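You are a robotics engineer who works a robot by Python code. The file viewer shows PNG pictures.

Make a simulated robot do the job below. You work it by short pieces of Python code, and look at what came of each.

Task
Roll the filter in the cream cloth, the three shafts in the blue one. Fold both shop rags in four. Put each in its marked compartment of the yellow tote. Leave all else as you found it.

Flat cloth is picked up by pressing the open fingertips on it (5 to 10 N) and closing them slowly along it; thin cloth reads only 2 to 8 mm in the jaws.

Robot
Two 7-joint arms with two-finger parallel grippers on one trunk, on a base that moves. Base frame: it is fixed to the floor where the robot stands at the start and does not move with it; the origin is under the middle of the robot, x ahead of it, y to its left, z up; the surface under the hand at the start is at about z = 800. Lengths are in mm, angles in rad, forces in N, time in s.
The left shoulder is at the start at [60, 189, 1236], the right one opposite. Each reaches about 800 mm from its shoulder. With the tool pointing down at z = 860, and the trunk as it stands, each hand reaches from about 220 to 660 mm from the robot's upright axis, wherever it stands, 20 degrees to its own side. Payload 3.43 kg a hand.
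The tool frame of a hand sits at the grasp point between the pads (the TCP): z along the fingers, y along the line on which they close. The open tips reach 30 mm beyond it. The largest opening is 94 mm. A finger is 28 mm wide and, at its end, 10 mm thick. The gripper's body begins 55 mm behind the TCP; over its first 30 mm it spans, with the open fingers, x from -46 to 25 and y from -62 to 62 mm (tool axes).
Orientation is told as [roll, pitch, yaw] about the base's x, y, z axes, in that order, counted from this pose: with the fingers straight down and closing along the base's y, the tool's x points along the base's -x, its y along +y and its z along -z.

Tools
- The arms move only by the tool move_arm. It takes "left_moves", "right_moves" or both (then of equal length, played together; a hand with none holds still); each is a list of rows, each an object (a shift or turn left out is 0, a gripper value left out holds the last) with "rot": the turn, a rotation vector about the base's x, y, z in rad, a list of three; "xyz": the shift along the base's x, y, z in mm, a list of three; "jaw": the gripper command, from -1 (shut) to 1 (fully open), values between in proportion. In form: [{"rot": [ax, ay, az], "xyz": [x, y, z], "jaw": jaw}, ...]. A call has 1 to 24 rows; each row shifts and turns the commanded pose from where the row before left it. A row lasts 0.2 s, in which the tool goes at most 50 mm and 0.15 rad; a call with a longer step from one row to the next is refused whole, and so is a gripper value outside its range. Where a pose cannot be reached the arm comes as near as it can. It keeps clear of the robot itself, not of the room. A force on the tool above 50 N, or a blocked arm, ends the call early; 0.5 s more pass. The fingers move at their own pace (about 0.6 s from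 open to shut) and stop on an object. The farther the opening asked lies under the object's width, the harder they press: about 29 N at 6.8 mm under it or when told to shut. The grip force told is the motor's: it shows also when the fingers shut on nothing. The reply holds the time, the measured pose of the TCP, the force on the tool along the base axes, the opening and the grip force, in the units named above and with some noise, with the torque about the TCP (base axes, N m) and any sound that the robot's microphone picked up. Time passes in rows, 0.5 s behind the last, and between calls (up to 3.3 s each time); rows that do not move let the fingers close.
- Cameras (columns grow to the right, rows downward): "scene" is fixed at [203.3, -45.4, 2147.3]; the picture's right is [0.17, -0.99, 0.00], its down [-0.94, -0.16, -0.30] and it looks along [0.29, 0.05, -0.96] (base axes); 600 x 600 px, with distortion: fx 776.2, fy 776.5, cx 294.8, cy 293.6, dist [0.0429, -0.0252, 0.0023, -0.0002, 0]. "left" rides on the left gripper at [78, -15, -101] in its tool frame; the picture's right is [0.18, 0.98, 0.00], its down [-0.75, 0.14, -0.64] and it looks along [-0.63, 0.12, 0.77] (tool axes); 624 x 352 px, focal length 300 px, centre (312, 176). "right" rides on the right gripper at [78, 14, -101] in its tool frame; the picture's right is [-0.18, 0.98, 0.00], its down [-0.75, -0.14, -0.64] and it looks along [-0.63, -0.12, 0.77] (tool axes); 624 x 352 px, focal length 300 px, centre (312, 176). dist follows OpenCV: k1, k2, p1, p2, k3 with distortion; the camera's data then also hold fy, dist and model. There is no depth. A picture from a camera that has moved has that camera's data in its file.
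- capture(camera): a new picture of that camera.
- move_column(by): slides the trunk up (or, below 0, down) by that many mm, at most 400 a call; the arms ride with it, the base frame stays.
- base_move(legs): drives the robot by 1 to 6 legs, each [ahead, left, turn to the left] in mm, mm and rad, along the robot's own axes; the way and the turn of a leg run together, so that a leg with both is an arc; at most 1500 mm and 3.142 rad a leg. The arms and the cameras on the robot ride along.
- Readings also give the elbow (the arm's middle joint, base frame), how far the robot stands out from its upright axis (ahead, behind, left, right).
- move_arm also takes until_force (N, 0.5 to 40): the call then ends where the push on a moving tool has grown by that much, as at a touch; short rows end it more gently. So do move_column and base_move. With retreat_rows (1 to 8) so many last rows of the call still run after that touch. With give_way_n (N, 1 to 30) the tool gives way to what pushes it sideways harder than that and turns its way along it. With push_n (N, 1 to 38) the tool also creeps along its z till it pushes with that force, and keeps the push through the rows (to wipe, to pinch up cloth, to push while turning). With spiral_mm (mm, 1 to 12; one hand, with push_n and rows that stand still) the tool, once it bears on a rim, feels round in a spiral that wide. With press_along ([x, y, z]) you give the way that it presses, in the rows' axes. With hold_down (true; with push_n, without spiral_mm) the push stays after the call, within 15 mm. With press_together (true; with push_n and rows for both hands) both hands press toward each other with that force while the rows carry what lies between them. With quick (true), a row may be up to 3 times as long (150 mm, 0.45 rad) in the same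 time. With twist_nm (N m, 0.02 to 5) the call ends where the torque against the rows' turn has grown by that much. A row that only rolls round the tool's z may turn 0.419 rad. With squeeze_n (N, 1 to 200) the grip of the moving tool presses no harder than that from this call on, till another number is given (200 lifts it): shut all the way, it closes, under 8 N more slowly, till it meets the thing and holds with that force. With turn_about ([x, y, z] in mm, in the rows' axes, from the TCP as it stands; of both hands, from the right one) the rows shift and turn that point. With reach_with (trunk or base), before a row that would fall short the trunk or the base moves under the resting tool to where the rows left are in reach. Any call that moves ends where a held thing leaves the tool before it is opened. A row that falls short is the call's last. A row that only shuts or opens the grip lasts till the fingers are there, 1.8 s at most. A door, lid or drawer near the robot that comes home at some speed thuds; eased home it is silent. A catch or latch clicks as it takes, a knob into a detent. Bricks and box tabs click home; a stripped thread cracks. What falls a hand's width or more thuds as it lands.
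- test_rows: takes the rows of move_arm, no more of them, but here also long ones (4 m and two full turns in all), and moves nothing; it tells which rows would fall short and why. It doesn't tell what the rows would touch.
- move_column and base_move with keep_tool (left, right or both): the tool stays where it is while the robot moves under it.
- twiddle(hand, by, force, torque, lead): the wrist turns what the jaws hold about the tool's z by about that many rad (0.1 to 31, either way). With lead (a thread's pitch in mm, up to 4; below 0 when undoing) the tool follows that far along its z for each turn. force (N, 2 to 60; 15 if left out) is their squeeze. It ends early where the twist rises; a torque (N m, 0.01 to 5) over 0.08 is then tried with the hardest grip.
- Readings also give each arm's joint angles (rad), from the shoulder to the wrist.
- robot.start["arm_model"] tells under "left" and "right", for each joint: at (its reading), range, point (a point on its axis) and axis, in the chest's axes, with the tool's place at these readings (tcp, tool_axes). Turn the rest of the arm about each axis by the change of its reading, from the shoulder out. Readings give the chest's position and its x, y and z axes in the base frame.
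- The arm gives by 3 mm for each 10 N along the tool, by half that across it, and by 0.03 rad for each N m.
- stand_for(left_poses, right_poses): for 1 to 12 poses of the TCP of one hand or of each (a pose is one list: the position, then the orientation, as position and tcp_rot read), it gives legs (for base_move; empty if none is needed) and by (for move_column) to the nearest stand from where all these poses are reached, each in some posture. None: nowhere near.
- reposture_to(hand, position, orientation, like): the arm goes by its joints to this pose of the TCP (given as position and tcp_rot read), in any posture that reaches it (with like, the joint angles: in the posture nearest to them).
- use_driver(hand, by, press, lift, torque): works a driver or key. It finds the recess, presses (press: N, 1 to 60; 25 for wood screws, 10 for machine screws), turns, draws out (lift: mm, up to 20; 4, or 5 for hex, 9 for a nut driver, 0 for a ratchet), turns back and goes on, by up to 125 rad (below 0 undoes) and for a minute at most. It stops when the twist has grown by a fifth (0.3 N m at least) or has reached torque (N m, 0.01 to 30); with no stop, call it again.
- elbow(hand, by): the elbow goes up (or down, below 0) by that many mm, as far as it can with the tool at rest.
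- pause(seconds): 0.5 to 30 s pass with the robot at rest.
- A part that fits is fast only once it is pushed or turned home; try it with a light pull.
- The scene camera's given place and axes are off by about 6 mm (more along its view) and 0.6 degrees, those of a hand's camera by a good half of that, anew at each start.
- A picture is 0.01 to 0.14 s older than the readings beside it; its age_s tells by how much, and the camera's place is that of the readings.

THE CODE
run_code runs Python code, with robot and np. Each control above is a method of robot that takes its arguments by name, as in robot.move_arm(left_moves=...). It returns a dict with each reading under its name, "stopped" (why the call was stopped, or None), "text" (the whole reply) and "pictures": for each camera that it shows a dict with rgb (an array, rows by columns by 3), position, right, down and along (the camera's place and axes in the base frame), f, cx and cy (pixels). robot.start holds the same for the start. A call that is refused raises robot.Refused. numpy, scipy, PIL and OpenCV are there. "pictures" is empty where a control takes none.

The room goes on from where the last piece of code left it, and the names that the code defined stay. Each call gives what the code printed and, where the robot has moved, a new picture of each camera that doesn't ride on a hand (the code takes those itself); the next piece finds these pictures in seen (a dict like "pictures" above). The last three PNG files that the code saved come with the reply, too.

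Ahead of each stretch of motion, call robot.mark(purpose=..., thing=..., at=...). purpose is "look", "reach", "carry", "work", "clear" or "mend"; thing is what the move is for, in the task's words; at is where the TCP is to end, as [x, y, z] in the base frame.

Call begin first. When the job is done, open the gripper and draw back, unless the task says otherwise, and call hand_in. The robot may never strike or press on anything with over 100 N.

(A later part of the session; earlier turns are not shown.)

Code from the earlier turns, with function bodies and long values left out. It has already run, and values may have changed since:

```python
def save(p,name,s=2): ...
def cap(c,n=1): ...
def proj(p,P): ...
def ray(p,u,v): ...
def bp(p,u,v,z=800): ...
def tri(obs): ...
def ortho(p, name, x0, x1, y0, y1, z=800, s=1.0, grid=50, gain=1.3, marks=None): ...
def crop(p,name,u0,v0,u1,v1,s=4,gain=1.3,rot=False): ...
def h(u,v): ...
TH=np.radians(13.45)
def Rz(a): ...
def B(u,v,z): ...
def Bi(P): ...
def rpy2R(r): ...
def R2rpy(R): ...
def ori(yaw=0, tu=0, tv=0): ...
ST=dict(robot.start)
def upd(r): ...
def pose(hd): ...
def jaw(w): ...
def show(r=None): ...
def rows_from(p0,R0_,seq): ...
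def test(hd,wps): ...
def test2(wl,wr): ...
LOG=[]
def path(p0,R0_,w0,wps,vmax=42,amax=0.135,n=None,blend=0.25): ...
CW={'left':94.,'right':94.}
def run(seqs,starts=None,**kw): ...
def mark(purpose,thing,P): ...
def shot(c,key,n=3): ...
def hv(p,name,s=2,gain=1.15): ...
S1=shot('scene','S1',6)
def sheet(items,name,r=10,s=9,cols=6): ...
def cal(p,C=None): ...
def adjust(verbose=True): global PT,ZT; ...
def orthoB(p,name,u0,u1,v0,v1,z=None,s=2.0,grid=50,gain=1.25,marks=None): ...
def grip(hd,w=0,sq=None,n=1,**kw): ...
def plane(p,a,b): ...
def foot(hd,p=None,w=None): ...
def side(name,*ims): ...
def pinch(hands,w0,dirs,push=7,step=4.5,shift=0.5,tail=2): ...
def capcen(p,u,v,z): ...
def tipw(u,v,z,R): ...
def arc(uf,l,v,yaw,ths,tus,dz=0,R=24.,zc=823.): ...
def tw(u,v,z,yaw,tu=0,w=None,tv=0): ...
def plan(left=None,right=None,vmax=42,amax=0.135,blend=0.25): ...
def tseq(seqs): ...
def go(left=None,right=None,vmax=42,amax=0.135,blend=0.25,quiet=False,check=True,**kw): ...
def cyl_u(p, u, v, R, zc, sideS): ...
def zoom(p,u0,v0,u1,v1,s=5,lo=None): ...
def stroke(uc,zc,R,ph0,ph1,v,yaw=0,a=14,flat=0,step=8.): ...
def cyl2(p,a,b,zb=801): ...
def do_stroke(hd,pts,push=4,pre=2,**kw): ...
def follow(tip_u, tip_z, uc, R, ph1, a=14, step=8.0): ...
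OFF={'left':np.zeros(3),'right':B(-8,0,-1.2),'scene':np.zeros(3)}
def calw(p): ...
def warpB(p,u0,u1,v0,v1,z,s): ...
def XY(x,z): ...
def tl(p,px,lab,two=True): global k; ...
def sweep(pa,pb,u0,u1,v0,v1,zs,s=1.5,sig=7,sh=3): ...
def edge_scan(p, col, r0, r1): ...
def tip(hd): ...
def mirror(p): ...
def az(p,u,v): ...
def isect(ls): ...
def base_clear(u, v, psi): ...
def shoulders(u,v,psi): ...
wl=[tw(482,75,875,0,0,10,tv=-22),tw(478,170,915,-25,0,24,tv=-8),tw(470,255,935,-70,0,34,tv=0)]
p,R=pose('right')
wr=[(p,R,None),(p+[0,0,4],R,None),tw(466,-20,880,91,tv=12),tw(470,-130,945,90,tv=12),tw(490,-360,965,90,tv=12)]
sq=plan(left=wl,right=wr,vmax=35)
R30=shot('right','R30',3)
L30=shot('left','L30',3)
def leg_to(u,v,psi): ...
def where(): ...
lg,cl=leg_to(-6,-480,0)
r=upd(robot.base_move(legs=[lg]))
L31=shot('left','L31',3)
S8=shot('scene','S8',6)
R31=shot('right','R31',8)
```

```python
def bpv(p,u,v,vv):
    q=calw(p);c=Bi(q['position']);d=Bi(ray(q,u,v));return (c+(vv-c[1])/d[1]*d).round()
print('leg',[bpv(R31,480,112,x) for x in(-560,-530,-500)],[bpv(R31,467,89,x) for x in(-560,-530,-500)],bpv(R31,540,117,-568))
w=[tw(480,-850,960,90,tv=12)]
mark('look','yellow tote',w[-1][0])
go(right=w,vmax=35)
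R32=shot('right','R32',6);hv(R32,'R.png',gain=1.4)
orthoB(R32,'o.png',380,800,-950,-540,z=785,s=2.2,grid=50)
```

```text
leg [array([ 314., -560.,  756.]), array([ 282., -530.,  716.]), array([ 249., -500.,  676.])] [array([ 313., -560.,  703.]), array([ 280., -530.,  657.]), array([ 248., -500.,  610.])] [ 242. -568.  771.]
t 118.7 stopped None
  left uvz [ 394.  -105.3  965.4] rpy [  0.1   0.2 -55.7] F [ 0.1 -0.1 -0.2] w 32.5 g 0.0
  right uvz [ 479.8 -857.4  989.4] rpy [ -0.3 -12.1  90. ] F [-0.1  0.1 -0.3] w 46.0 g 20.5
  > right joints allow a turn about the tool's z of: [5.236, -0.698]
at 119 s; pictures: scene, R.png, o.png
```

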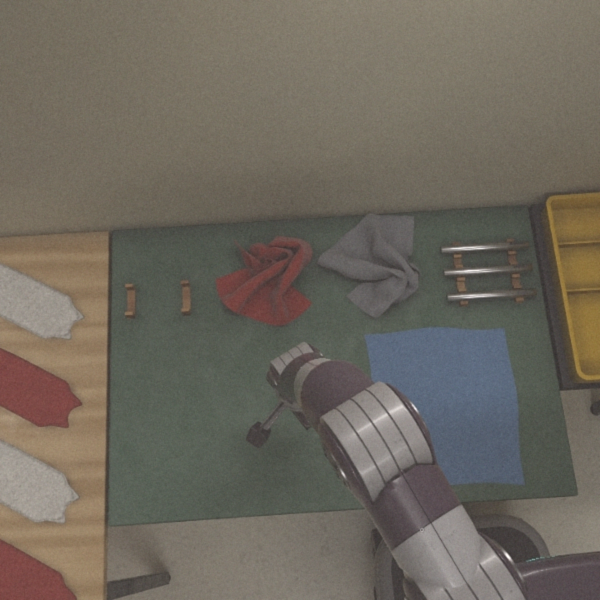

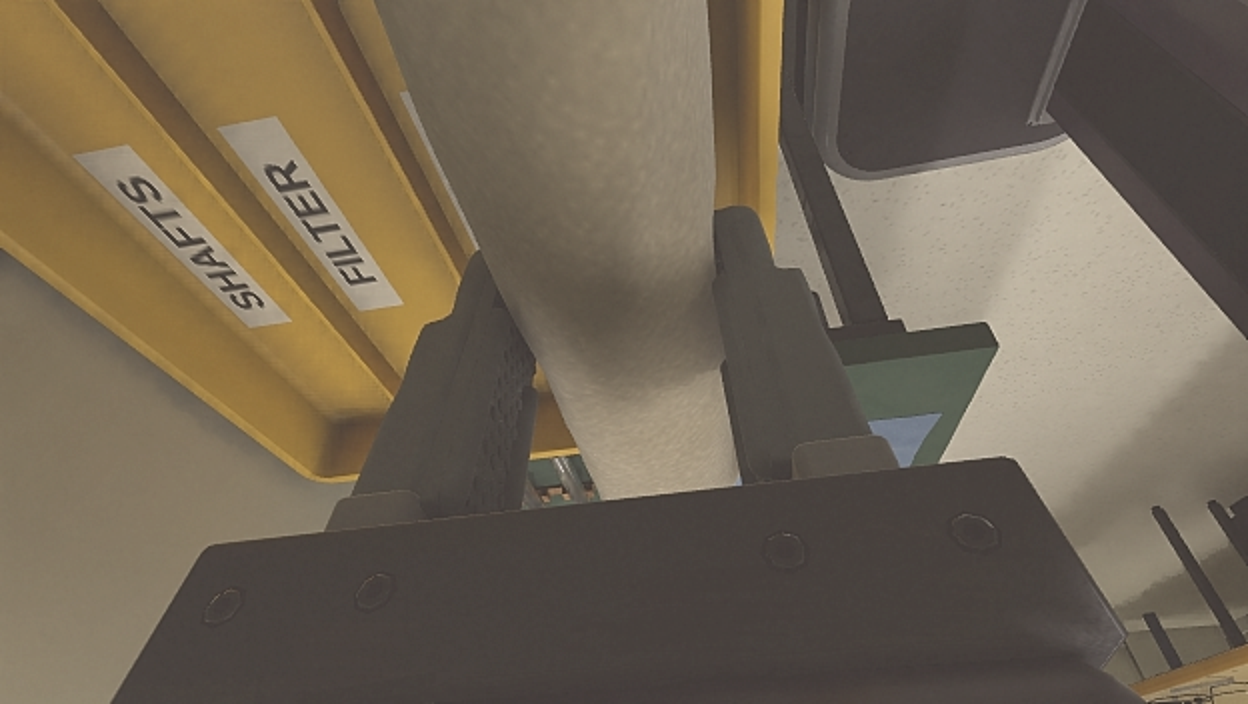

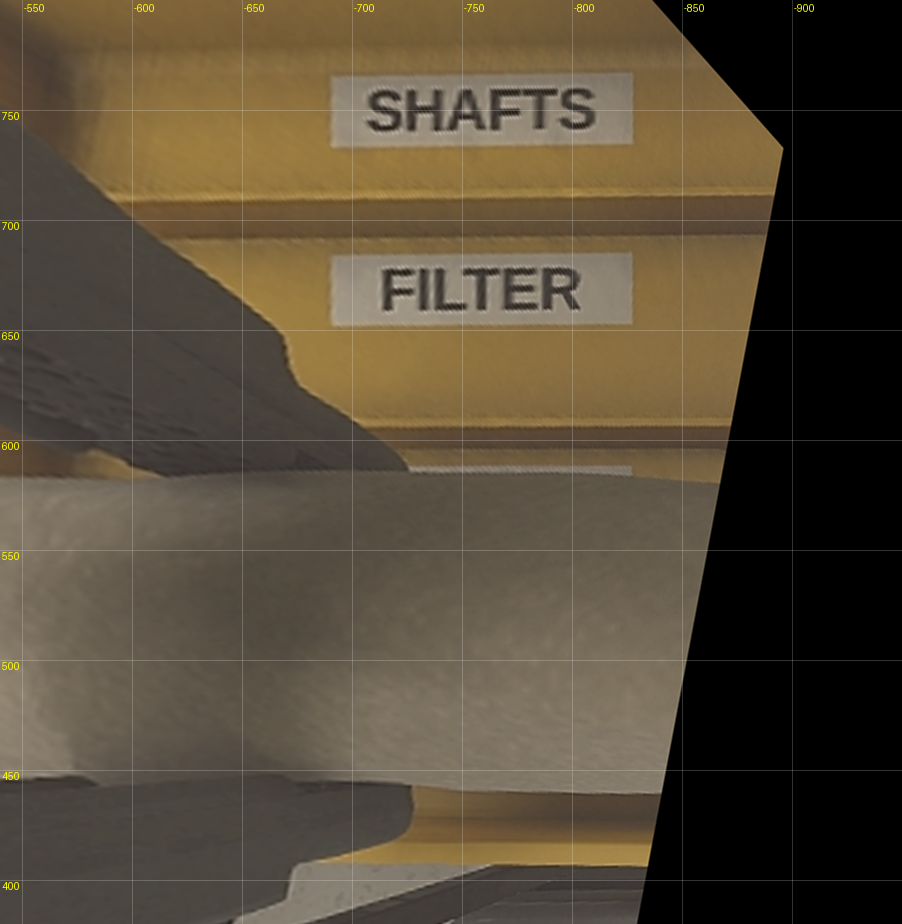

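```python
def xsec(obs):
    A=np.zeros((2,2));b=np.zeros(2);L=[]
    for p,u,v in obs:
        q=calw(p);c=Bi(q['position'])[[0,2]];d=Bi(ray(q,u,v))[[0,2]];d/=np.linalg.norm(d);M=np.eye(2)-np.outer(d,d);A+=M;b+=M@c;L.append((c,M))
    X=np.linalg.solve(A,b);return X.round(1),[round(float(np.linalg.norm(M@(X-c))),1) for c,M in L]
zoom(R32,0,0,260,260,5,30).save('z.png')
```

```text
at 119 s; pictures: z.png
```

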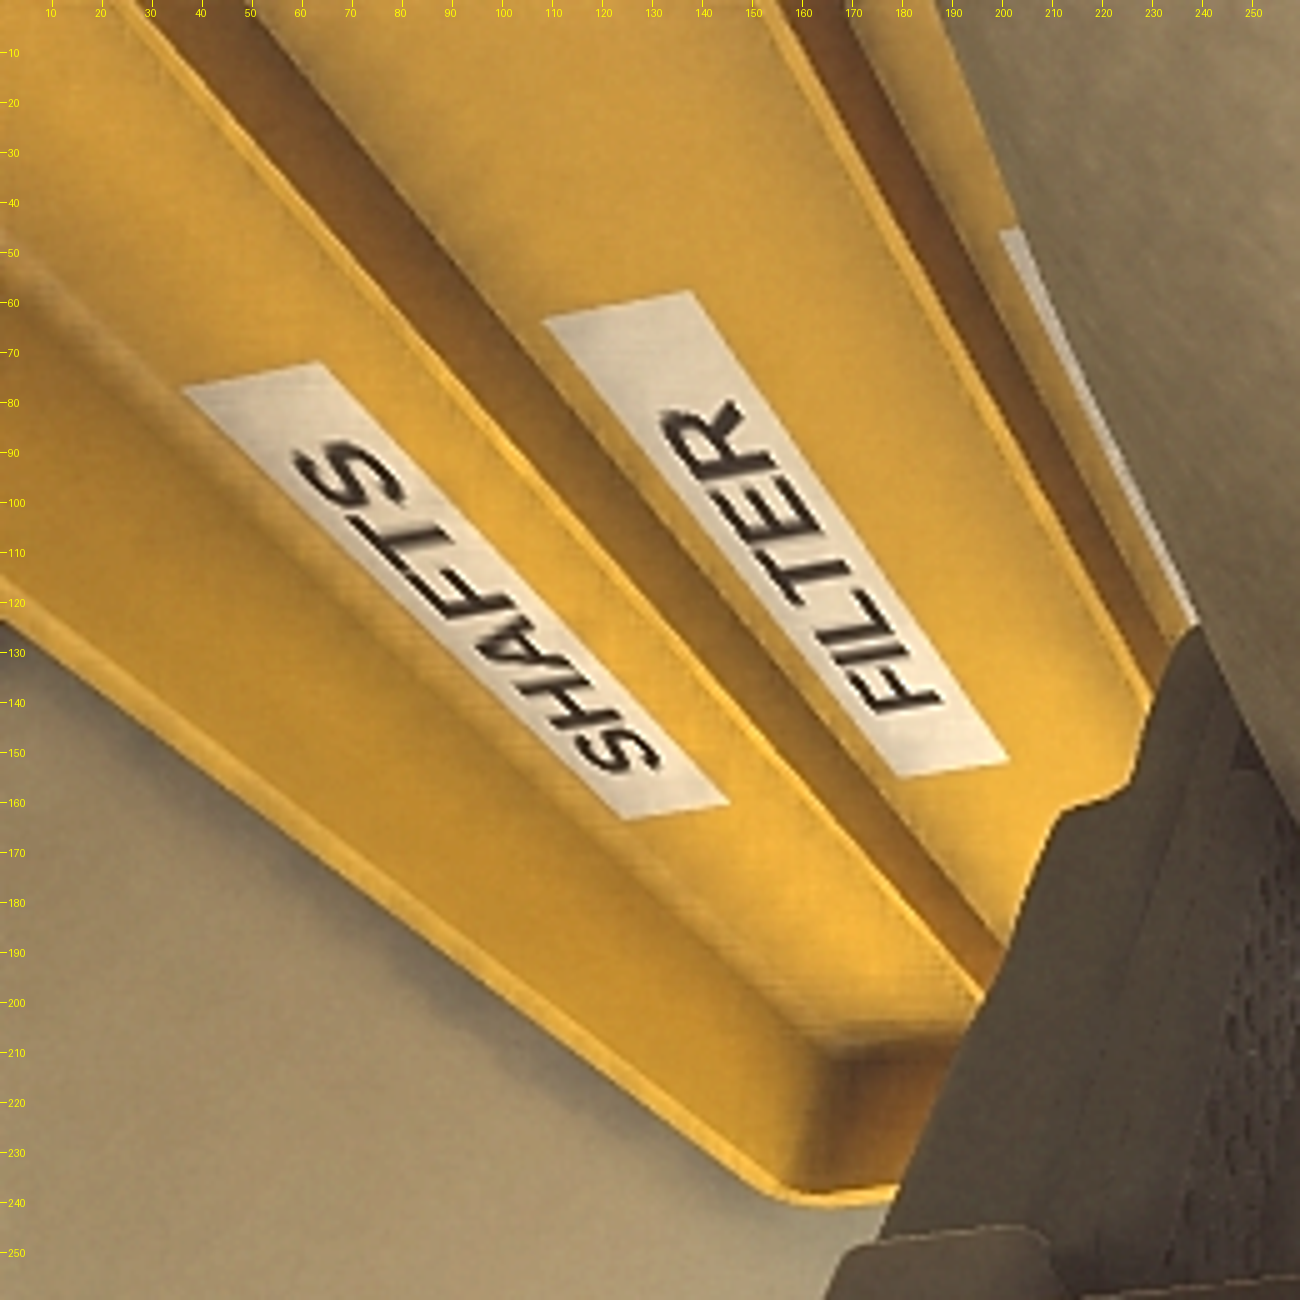

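```python
print('far div top near-edge',xsec([(R32,121,110),(R31,171,50),(S8,580,243.7)]))
print('far div base',xsec([(R32,136,110),(R31,177.5,50),(S8,580,246)]))
print('near div top near-edge',xsec([(R32,207,95),(S1,585,289.8)]),'base',xsec([(R32,214.5,90),(S1,585,292)]))
print('far rim inner',xsec([(R32,80,178),(R31,49,50),(S8,580,197.5)]),'far floor',xsec([(R32,100,145),(R31,92,50),(S8,580,207.5)]))
print('near rim outer',xsec([(R32,390,60),(R31,482,60),(S8,592,379.3)]))
for z in(790,800,810): print(z,[Bi(bp(cal(R32),*x,z)).round() for x in((136,110),(214.5,90),(100,145),(137.5,57.5),(201,151.5))],[Bi(bp(cal(R32),*x,z+22)).round() for x in((121,110),(207,95))])
for tu in(0,5,10,15):
    print(tu,tseq(plan(right=[tw(630,-765,900,90,tu,tv=12),tw(640,-765,815,90,tu,tv=12)],vmax=35))[:260])
```

```text
far div top near-edge (array([675.9, 814. ]), [0.1, 0.6, 0.5])
far div base (array([679.2, 791.8]), [0.1, 0.9, 0.8])
near div top near-edge (array([597. , 785.2]), [0.0, 0.0]) base (array([604.7, 745.3]), [0.0, 0.0])
far rim inner (array([753.1, 846.9]), [0.2, 0.3, 0.1]) far floor (array([758.1, 790.1]), [0.4, 0.9, 0.5])
near rim outer (array([417.5, 855. ]), [4.4, 2.3, 2.4])
790 [array([ 690., -773.,  790.]), array([ 593., -781.,  790.]), array([ 767., -732.,  790.]), array([ 650., -830.,  790.]), array([ 649., -696.,  790.])] [array([ 687., -790.,  812.]), array([ 592., -790.,  812.])]
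800 [array([ 682., -779.,  800.]), array([ 588., -787.,  800.]), array([ 756., -740.,  800.]), array([ 643., -834.,  800.]), array([ 643., -705.,  800.])] [array([ 678., -797.,  822.]), array([ 587., -797.,  822.])]
810 [array([ 673., -786.,  810.]), array([ 583., -793.,  810.]), array([ 745., -748.,  810.]), array([ 636., -838.,  810.]), array([ 636., -714.,  810.])] [array([ 669., -803.,  832.]), array([ 582., -803.,  832.])]
0 right hand would fall short: row 5, 6, 7, 9 (row 5: joint 6 at its end (1 is at the shoulder); short by 30.0 mm and 0.0 rad; no clear posture reaches the last pose from here; it does with the base 100.0 mm ahead and 0.0 to the left; it does with the tool turne
5 right hand would fall short: row 7, 8, 9 (row 7: joint 6 at its end (1 is at the shoulder); short by 20.0 mm and 0.0 rad; no clear posture reaches the last pose from here; it does with the base 100.0 mm ahead and 0.0 to the left; it does with the tool turned b
10 every row is in reach
15 every row is in reach
at 119 s; pictures: scene
```

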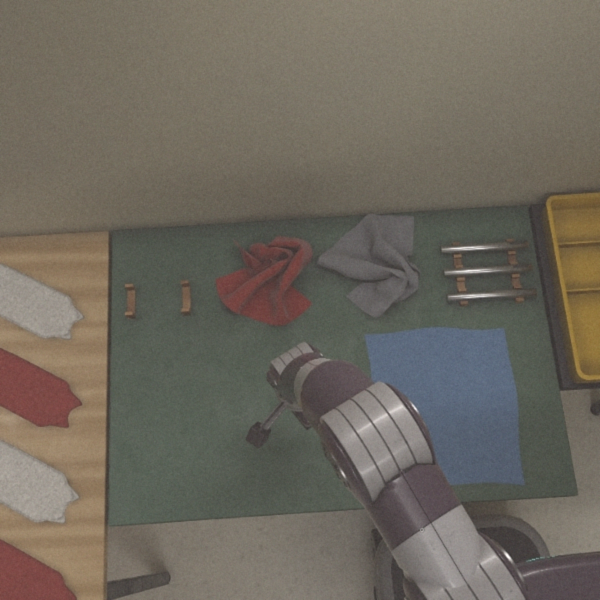

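```python
Rg=ori(92.7,0,12); axis_t=Rg.T@(B(467.5,-4,825)-B(467.5,-10.5,842.8));print(axis_t)
def rollw(u,v,zb,tu=12):
    Q=ori(90,tu,12);return (B(u,v,792+24+zb)-Q@axis_t,Q,None)
w=[rollw(610,-790,105),rollw(664,-781,55),rollw(668,-781,26),rollw(653,-781,14),rollw(640,-781,6)]
mark('carry','filter roll',rollw(638,-781,0)[0])
go(right=w[:2],vmax=35)
R33=shot('right','R33',4);hv(R33,'R.png',gain=1.4)
orthoB(R33,'o.png',520,800,-900,-540,z=814,s=2.5,grid=25)
```

```text
[-2.65418156 -0.12516802 18.76245328]
Traceback (most recent call last):
  File "code56", line 7, in <module>
    go(right=w[:2],vmax=35)
    ~~^^^^^^^^^^^^^^^^^^^^^
  File "code18", line 18, in go
    if 'every row is in reach' not in t: raise RuntimeError('NOT MOVED: '+t)
                                         ^^^^^^^^^^^^^^^^^^^^^^^^^^^^^^^^^^^
RuntimeError: NOT MOVED: right hand would fall short: row 8 (row 8: joint 6 at its end (1 is at the shoulder); short by 11.0 mm and 0.0 rad; the last pose is in reach with the trunk moved by -50.0 mm; with reach_with the robot looks for a place from which the rows are in reach)
at 119 s; pictures: scene
```

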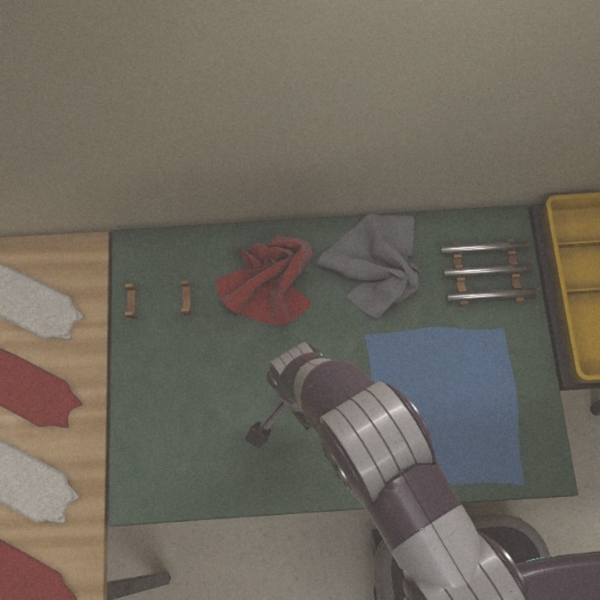

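```python
w=[rollw(610,-790,105,12),rollw(662,-781,55,19),rollw(666,-781,26,19),rollw(653,-781,14,16),rollw(640,-781,6,12)]
print(tseq(plan(right=w,vmax=25)))
go(right=w[:2],vmax=35)
R33=shot('right','R33',4);hv(R33,'R.png',gain=1.4)
orthoB(R33,'o.png',520,800,-900,-540,z=814,s=2.5,grid=25)
```

```text
every row is in reach
t 121.0 stopped None
  left uvz [ 393.8 -105.   965.4] rpy [  0.1   0.2 -55.7] F [-0.  -0.1 -0.1] w 32.5 g 0.0
  right uvz [ 656.5 -787.   888.1] rpy [-19.2 -11.4  93.9] F [ 0.1 -0.4 -0.4] w 46.0 g 20.5
  > right joints allow a turn about the tool's z of: [5.236, -0.873]
at 121 s; pictures: scene, R.png, o.png
```

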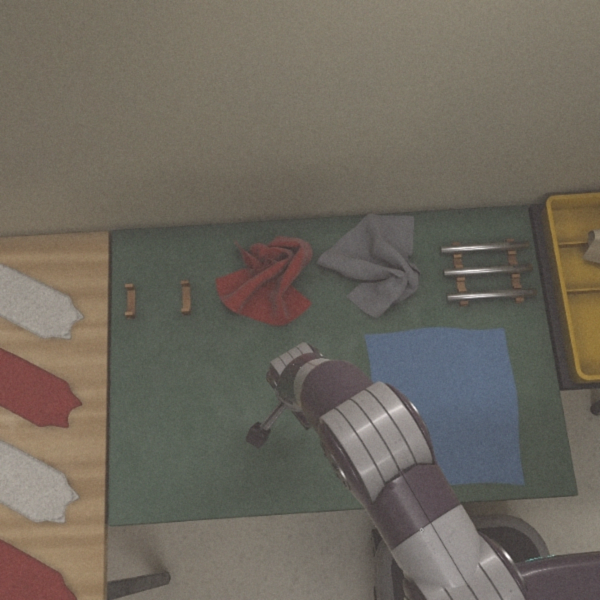

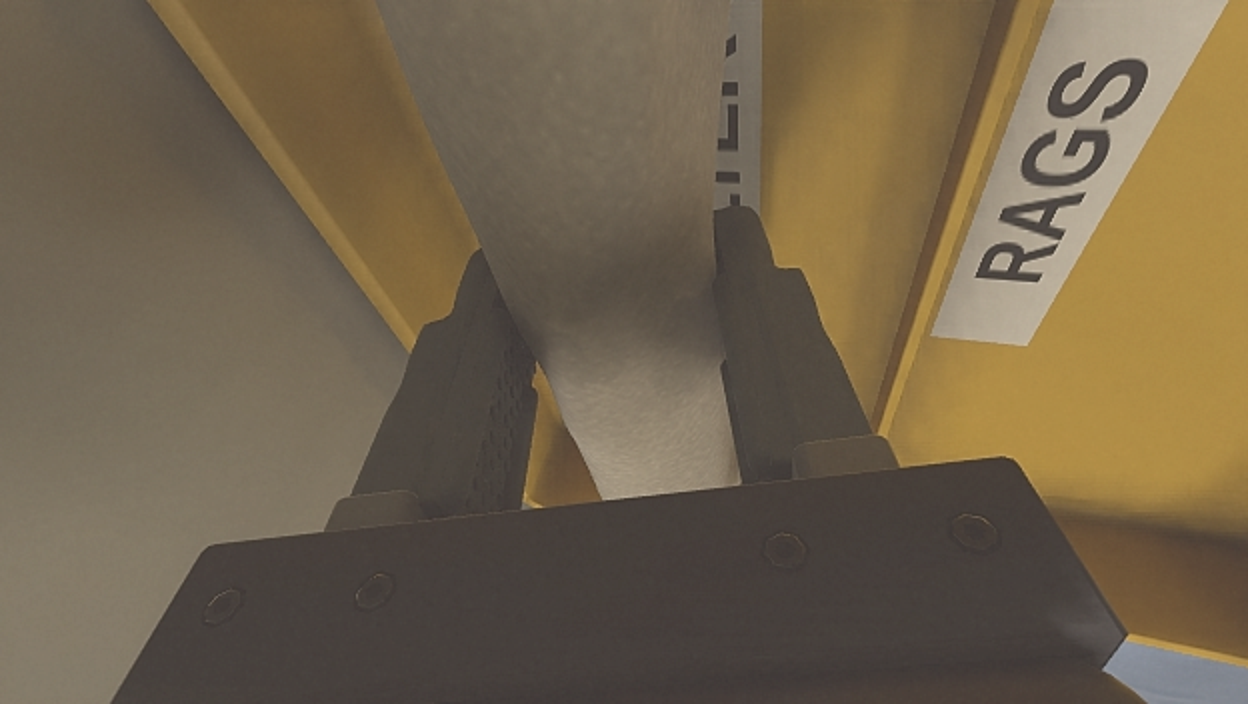

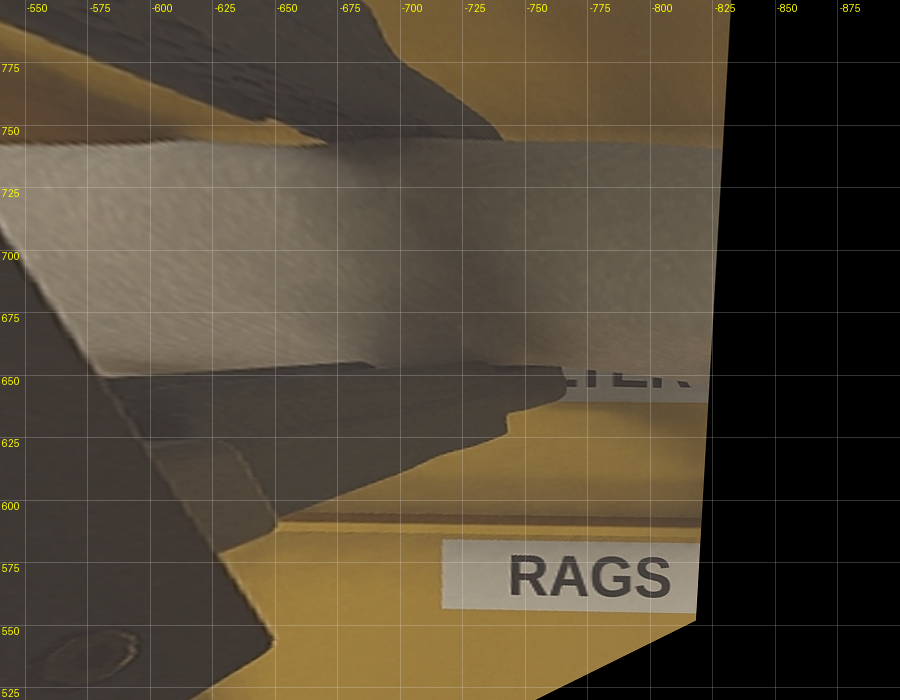

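```python
w=[rollw(662,-781,27,19),rollw(649,-781,14,16),rollw(635,-781,5,12)]
go(right=w,vmax=12)
go(right=[rollw(634,-781,-10,12)],vmax=3,until_force=2.5)
R34=shot('right','R34',4);hv(R34,'R.png',gain=1.4)
```

```text
t 123.0 stopped None
  left uvz [ 393.6 -103.6  964.4] rpy [  0.    0.1 -55.7] F [ 0.1 -0.1 -0.3] w 32.5 g 0.1
  right uvz [ 640.2 -788.5  849.2] rpy [-14.8 -11.1  93.2] F [ 9.4  2.8 19.4] w 46.3 g 20.9
  > right joints allow a turn about the tool's z of: [5.061, -0.873]
t 123.9 stopped stopped in row 2 (right hand): the force on the tool changed by as much as was asked; the commanded pose now lies on the row's line, as far along as the tool got
  left uvz [ 393.7 -104.9  965.1] rpy [  0.1   0.2 -55.7] F [-0.1 -0.2 -0.5] w 32.5 g 0.0
  right uvz [ 640.8 -789.8  849.6] rpy [-14.9 -11.1  93.3] F [0.4 0.5 2.2] w 46.0 g 21.0
  > right joints allow a turn about the tool's z of: [5.061, -0.873]
  > stopped in row 2 (right hand): the force on the tool changed by as much as was asked; the commanded pose now lies on the row's line, as far along as the tool got
at 124 s; pictures: scene, R.png
```

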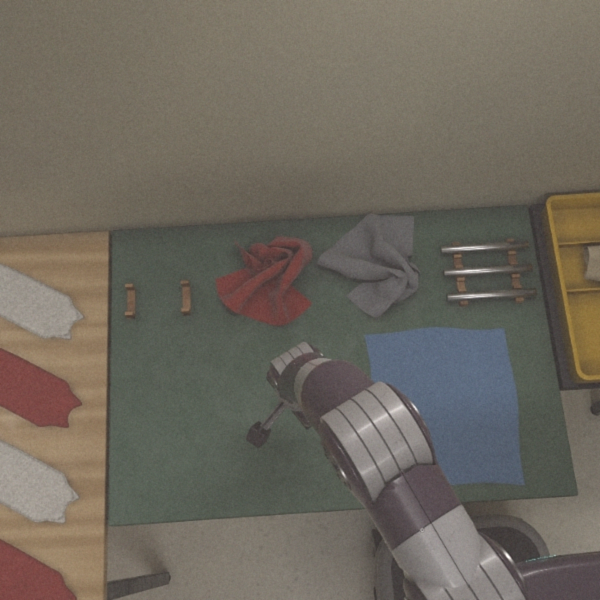

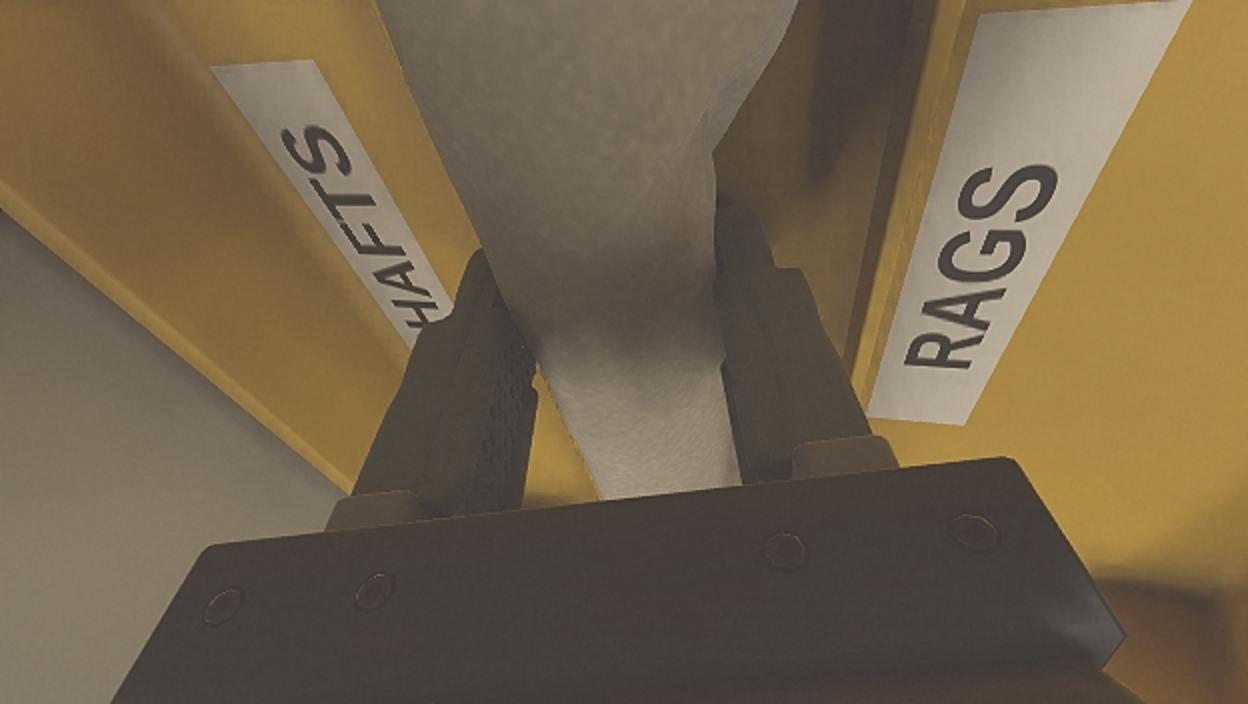

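```python
def triB(obs,two=True):
    X,e=tri([(cal(p),*(h(u,v) if two else (u,v))) for p,u,v in obs]);return Bi(X).round(1),[x.tolist() for x in e]
print('SHAFTS far-right',triB([(R32,72,154),(R34,211,67)]))
print('SHAFTS near-right',triB([(R32,127,144),(R34,312,59)]))
print('RAGS far-right',triB([(R32,399,92),(R34,981,14)]))
print('RAGS near-left',triB([(R33,1028,346),(R34,965,425)]))
print('RAGS far-left',triB([(R33,931,335),(R34,868,417)]))
OFF['right']=np.zeros(3)
print('near div top far-edge',xsec([(R33,*h(970,150)),(R34,*h(900,170)),(R32,205,95)]))
print('near div far base',xsec([(R33,*h(943,150)),(R34,*h(880,170))]))
print('far div top near-edge',xsec([(R32,121,110),(R31,171,50)]),'base',xsec([(R32,136,110),(R31,177.5,50)]))
t,R=pose('right');print([Bi(t+R@[x,y,30]).round() for x in(-14,14) for y in(-33,-23,23,33)],ST['right_moment'],Bi(np.array(LOG[-2].split('right_moment: ')[1].split('\n')[0].strip('[]').split(','),float)))
OFF['right']=B(-8,0,-1.2)
```

```text
SHAFTS far-right (array([ 750.7, -833.2,  800.5]), [[0.7, 1.5], [-0.8, -3.2]])
SHAFTS near-right (array([ 771. , -809.7,  746.9]), [[1.0, 0.8], [-1.3, -1.6]])
RAGS far-right (array([ 579.9, -834.1,  804.7]), [[0.6, 1.8], [0.9, -5.0]])
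RAGS near-left (array([ 551. , -702.6,  802. ]), [[0.2, 0.1], [-0.2, -0.1]])
RAGS far-left (array([ 581.2, -705.2,  803.8]), [[0.7, 0.2], [-0.8, -0.2]])
near div top far-edge (array([590.2, 819.9]), [0.3, 0.3, 0.0])
near div far base (array([574.3, 679.5]), [0.0, 0.0])
far div top near-edge (array([682.6, 816.7]), [0.0, 0.0]) base (array([685.3, 795.4]), [0.0, 0.0])
[array([ 679., -770.,  832.]), array([ 670., -770.,  830.]), array([ 625., -770.,  818.]), array([ 615., -770.,  816.]), array([ 681., -797.,  827.]), array([ 671., -797.,  824.]), array([ 627., -798.,  813.]), array([ 617., -798.,  810.])] [0.0, -0.09, -0.02] [-0.06577703 -0.91993118  0.16      ]
at 124 s; pictures: none, as the robot has not moved
```

```python
p,R=pose('right')
mark('carry','filter roll',p+B(-12,0,-6))
go(right=[(p+B(-2,0,2.5),R,None),(p+B(-12,0,1.5),ori(90,12,12),None)],vmax=5,quiet=True)
p,R=pose('right')
go(right=[(p+B(-1,0,-14),R,None)],vmax=2.5,until_force=2.5)
R35=shot('right','R35',4);hv(R35,'R.png',gain=1.5);print(Bi(ST['right_moment']))
```

```text
t 126.5 stopped stopped in row 4 (right hand): the force on the tool changed by as much as was asked; the commanded pose now lies on the row's line, as far along as the tool got
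  left uvz [ 393.7 -104.9  965. ] rpy [  0.    0.2 -55.7] F [ 0.   0.1 -0.2] w 32.5 g 0.1
  right uvz [ 628.9 -790.4  846.9] rpy [-12.1 -11.8  92.5] F [ 0.6 -0.1  1.3] w 46.0 g 20.0
  > right joints allow a turn about the tool's z of: [5.061, -0.873]
  > stopped in row 4 (right hand): the force on the tool changed by as much as was asked; the commanded pose now lies on the row's line, as far along as the tool got
[ 0.0602585   0.03699883 -0.02      ]
at 126 s; pictures: scene, R.png
```

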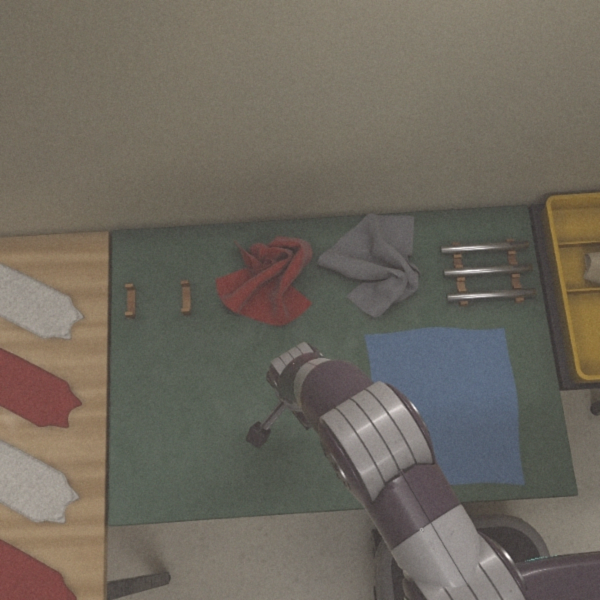

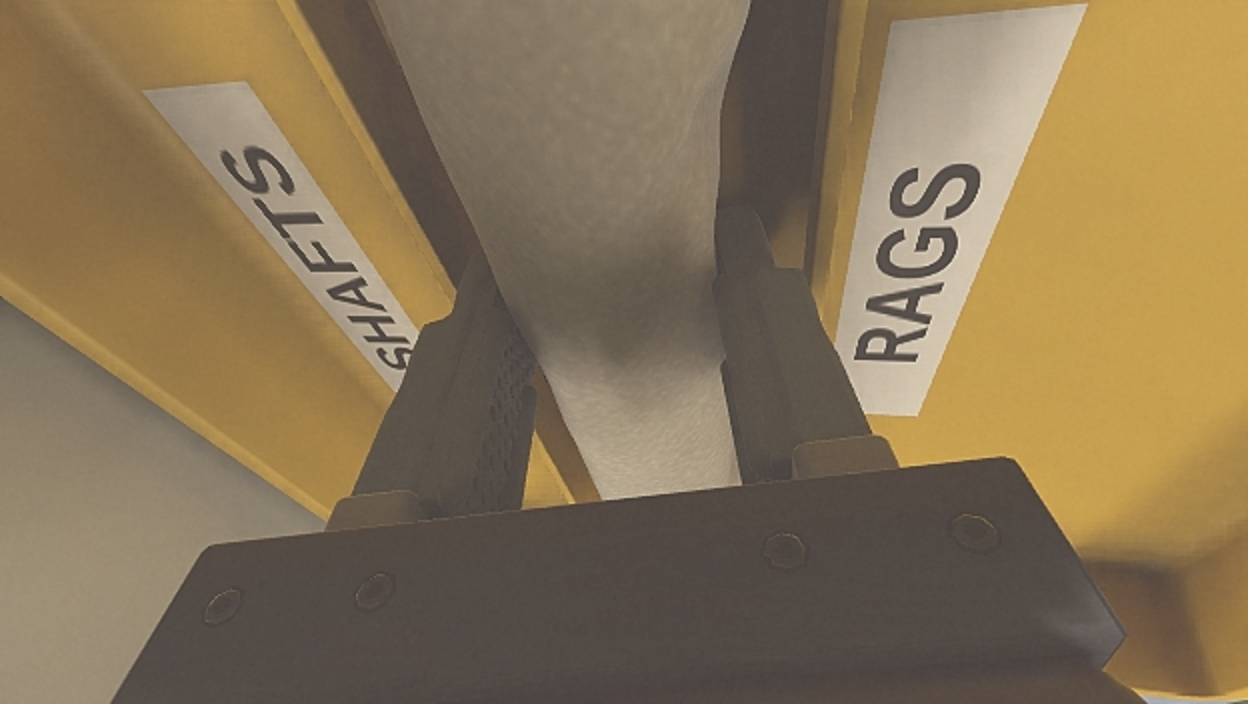

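```python
p,R=pose('right');CW['right']=46
mark('clear','filter roll',p-R[:,2]*60)
run({'right':[(p+[0,0,0.7],R,51),(p+[0,0,1.4],R,55),(p+[0,0,1.4]-R[:,2]*4,R,56)]},squeeze_n=200)
go(right=[(p-R[:,2]*55,R,58),tw(610,-770,925,90,10,60,tv=3)],vmax=25)
R36=shot('right','R36',6);hv(R36,'R.png',gain=1.4)
S9=shot('scene','S9',6);zoom(S9,525,180,600,330,7,40).save('z.png')
```

```text
t 129.6 stopped None
  left uvz [ 393.7 -104.8  964.9] rpy [  0.    0.2 -55.7] F [-0.2 -0.1 -0.3] w 32.5 g 0.0
  right uvz [ 605.  -770.9  954.8] rpy [-10.3  -2.9  90.4] F [0.3 0.1 0.4] w 58.0 g 0.0
  > right joints allow a turn about the tool's z of: [4.887, -1.047]
at 130 s; pictures: scene, R.png, z.png
```

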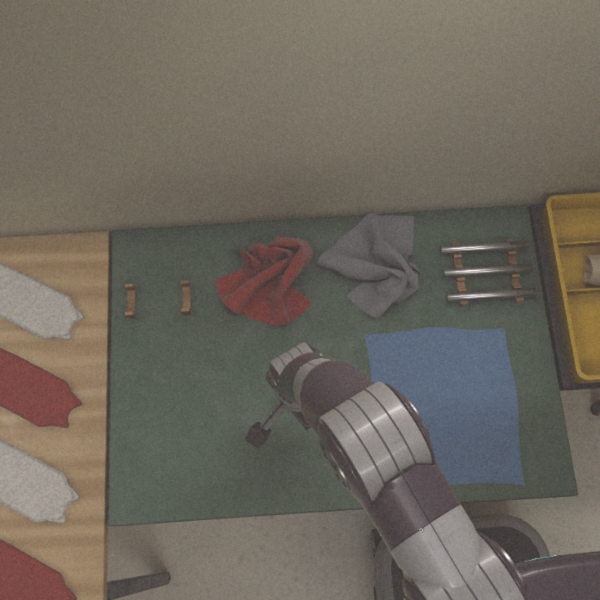

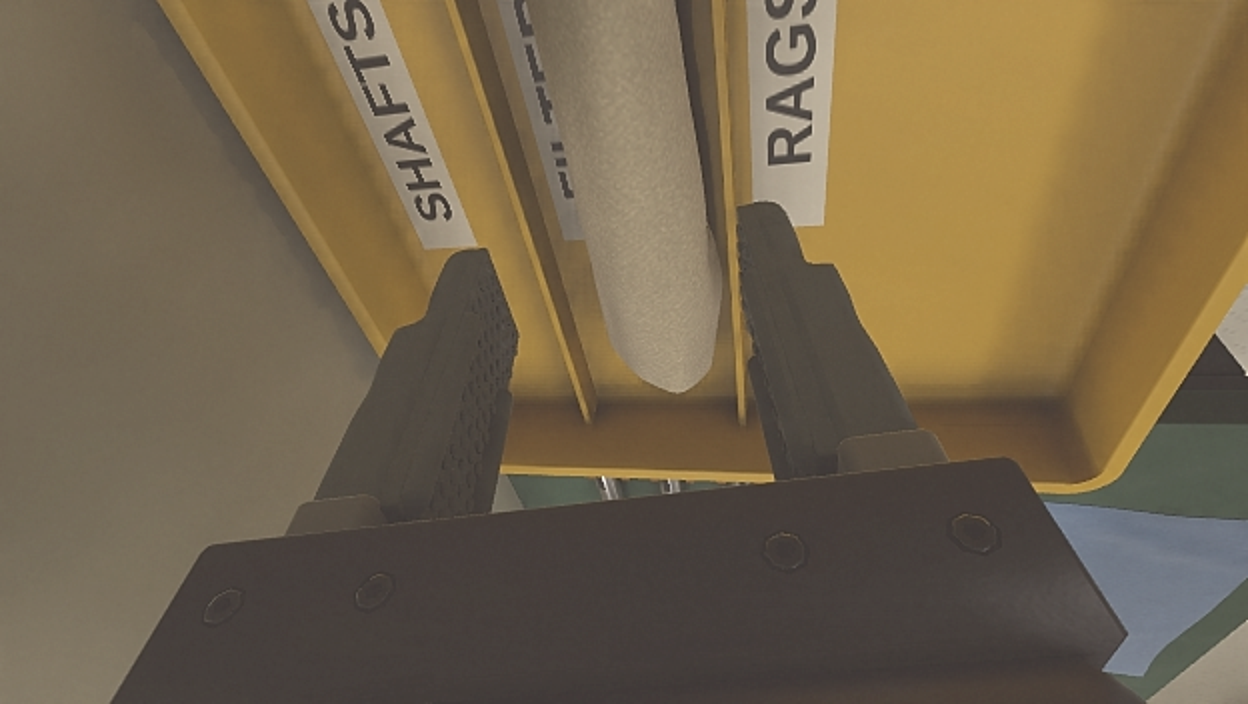

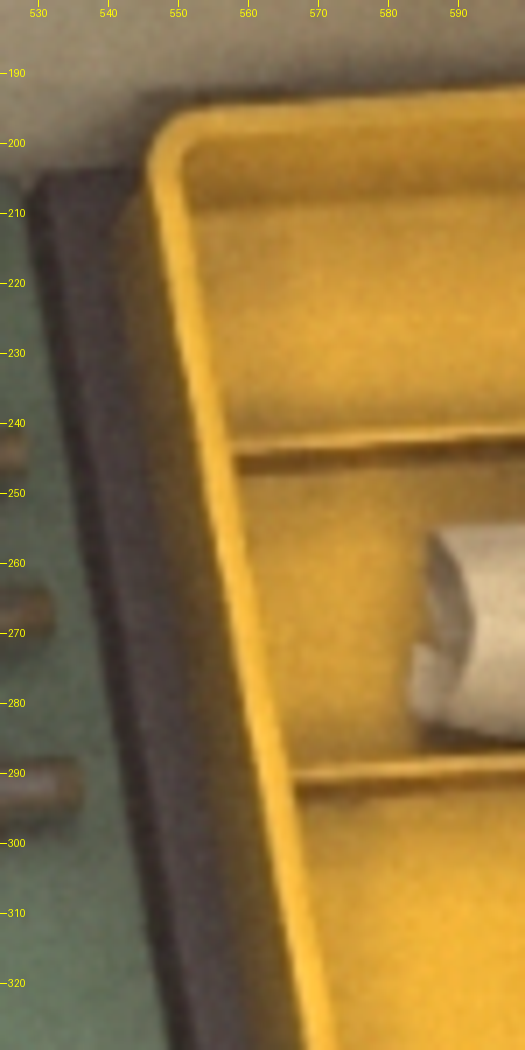

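```python
mark('reach','shafts',tw(598,-468,808,90,8)[0])
go(right=[tw(592,-540,915,90,9,40),tw(592,-470,868,90,9,34)],vmax=38)
R37=shot('right','R37',6);hv(R37,'R.png',gain=1.4)
orthoB(R37,'o.png',540,740,-560,-340,z=815,s=4,grid=20)
orthoB(S1,'o2.png',540,740,-580,-340,z=815,s=4,grid=20)
```

```text
t 132.7 stopped None
  left uvz [ 393.6 -104.   964.9] rpy [  0.    0.1 -55.7] F [-0.2  0.1 -0.4] w 32.5 g 0.0
  right uvz [ 587.7 -470.9  897.9] rpy [-8.9  0.1 89.9] F [0.4 0.  0.4] w 34.8 g 0.2
  > right joints allow a turn about the tool's z of: [4.014, -1.745]
at 133 s; pictures: scene, R.png, o.png, o2.png
```

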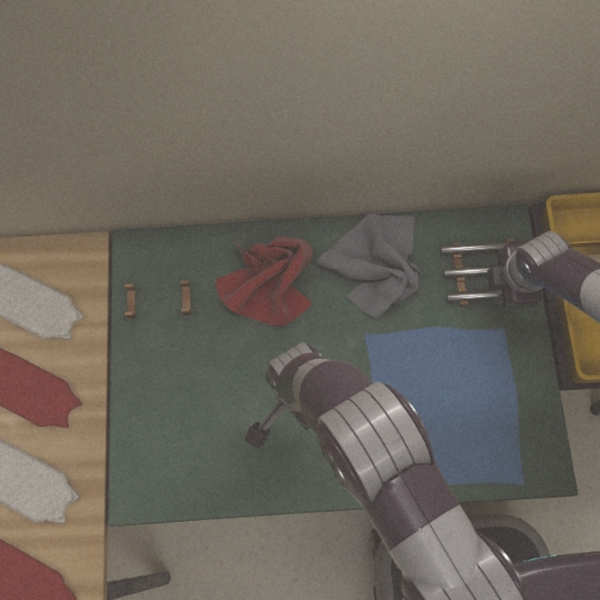

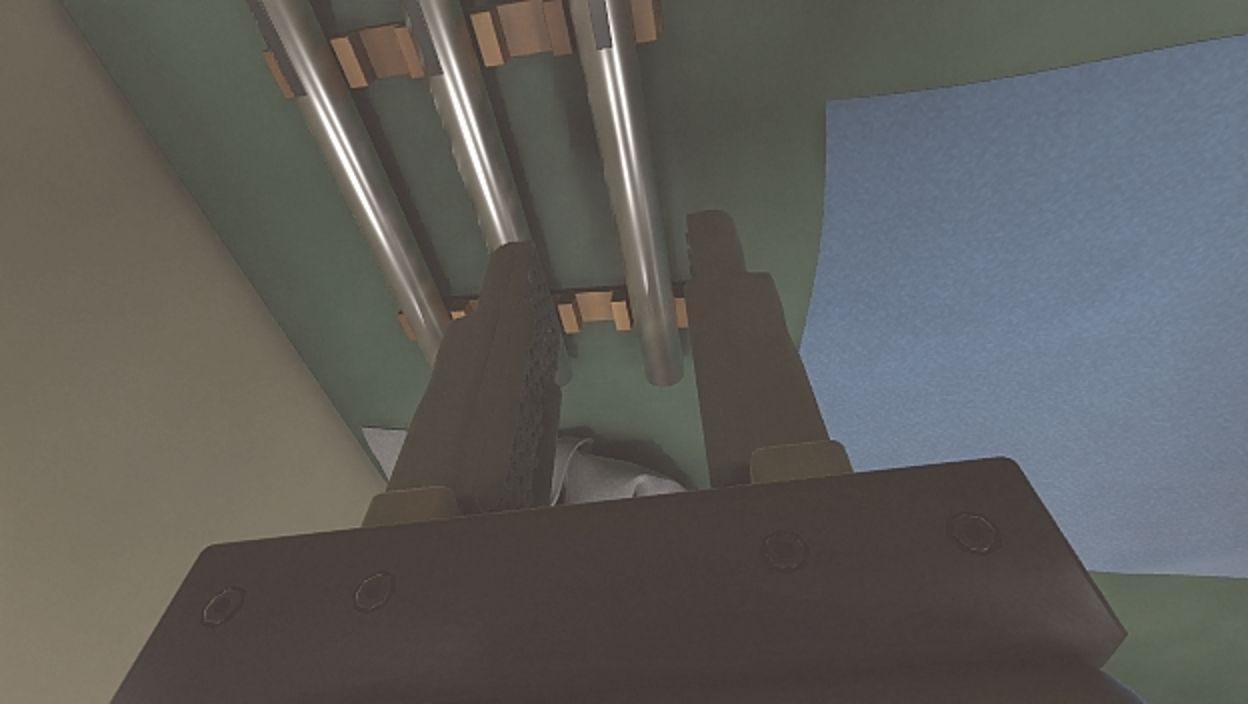

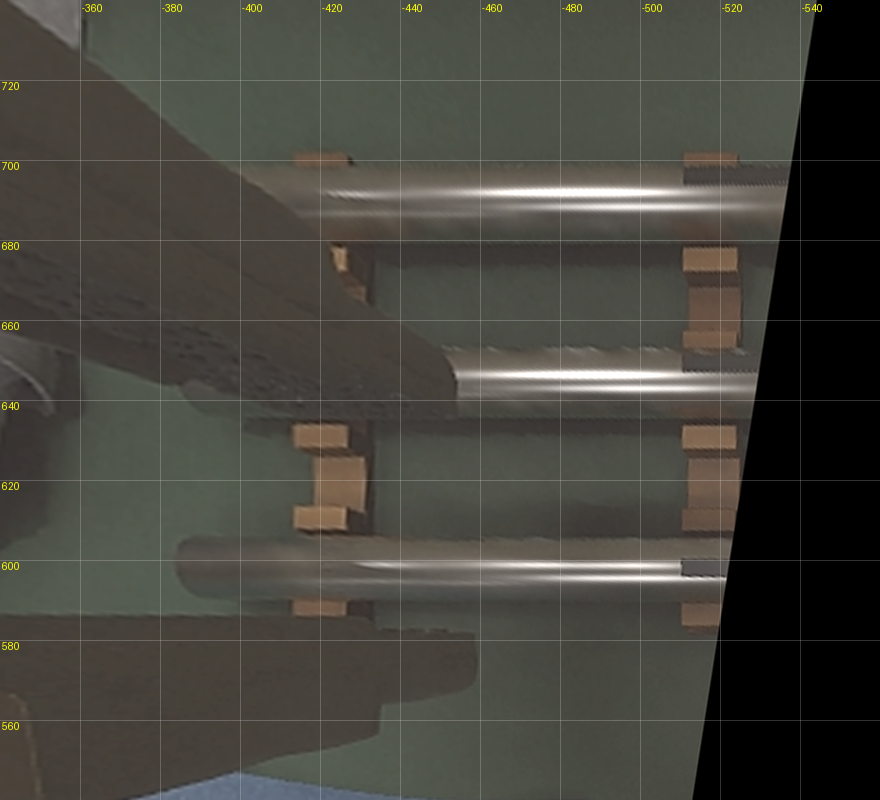

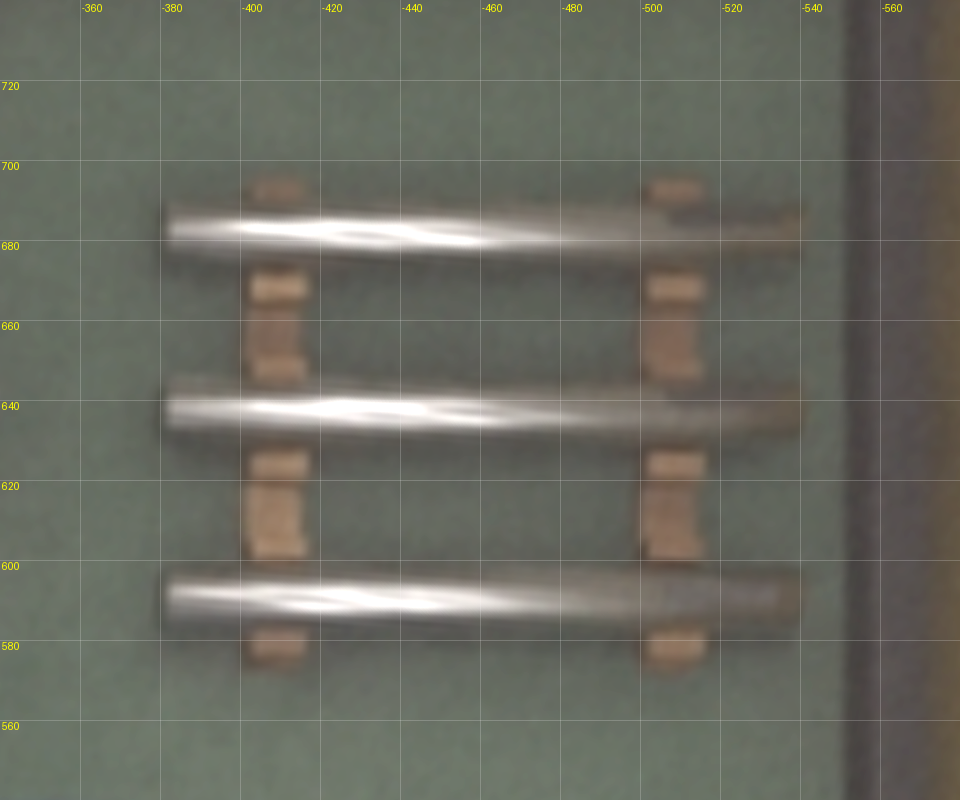

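```python
print('blue FR',Bi(bp(cal(R37),*h(827,100),802)).round(),'left edge',Bi(bp(cal(R37),*h(1200,575),802)).round(),'right edge',Bi(bp(cal(R37),*h(1200,42),802)).round())
go(right=[tw(596,-469,835,90,9,32),tw(599,-469,810,90,9,31)],vmax=22)
R38=shot('right','R38',3)
grip('right',0,25)
R39=shot('right','R39',3);hv(R39,'R.png',gain=1.4)
```

```text
blue FR [ 538. -484.  802.] left edge [ 362. -240.  802.] right edge [ 447. -487.  802.]
t 134.0 stopped None
  left uvz [ 393.6 -103.9  964.9] rpy [  0.    0.1 -55.7] F [-0.2  0.  -0.4] w 32.5 g 0.0
  right uvz [ 593.8 -469.1  839. ] rpy [-9.  -0.1 90.4] F [ 0.4 -0.2  0.7] w 32.0 g 0.0
  > right joints allow a turn about the tool's z of: [4.014, -1.745]
t 134.9 stopped None
  left uvz [ 393.8 -104.   964.8] rpy [  0.    0.1 -55.7] F [-0.4 -0.3 -0.3] w 32.5 g 0.0
  right uvz [ 593.8 -469.2  838.9] rpy [-8.8  0.  90.3] F [0.1 0.3 0.8] w 15.6 g 17.6
  > right joints allow a turn about the tool's z of: [4.014, -1.745]
at 135 s; pictures: scene, R.png
```

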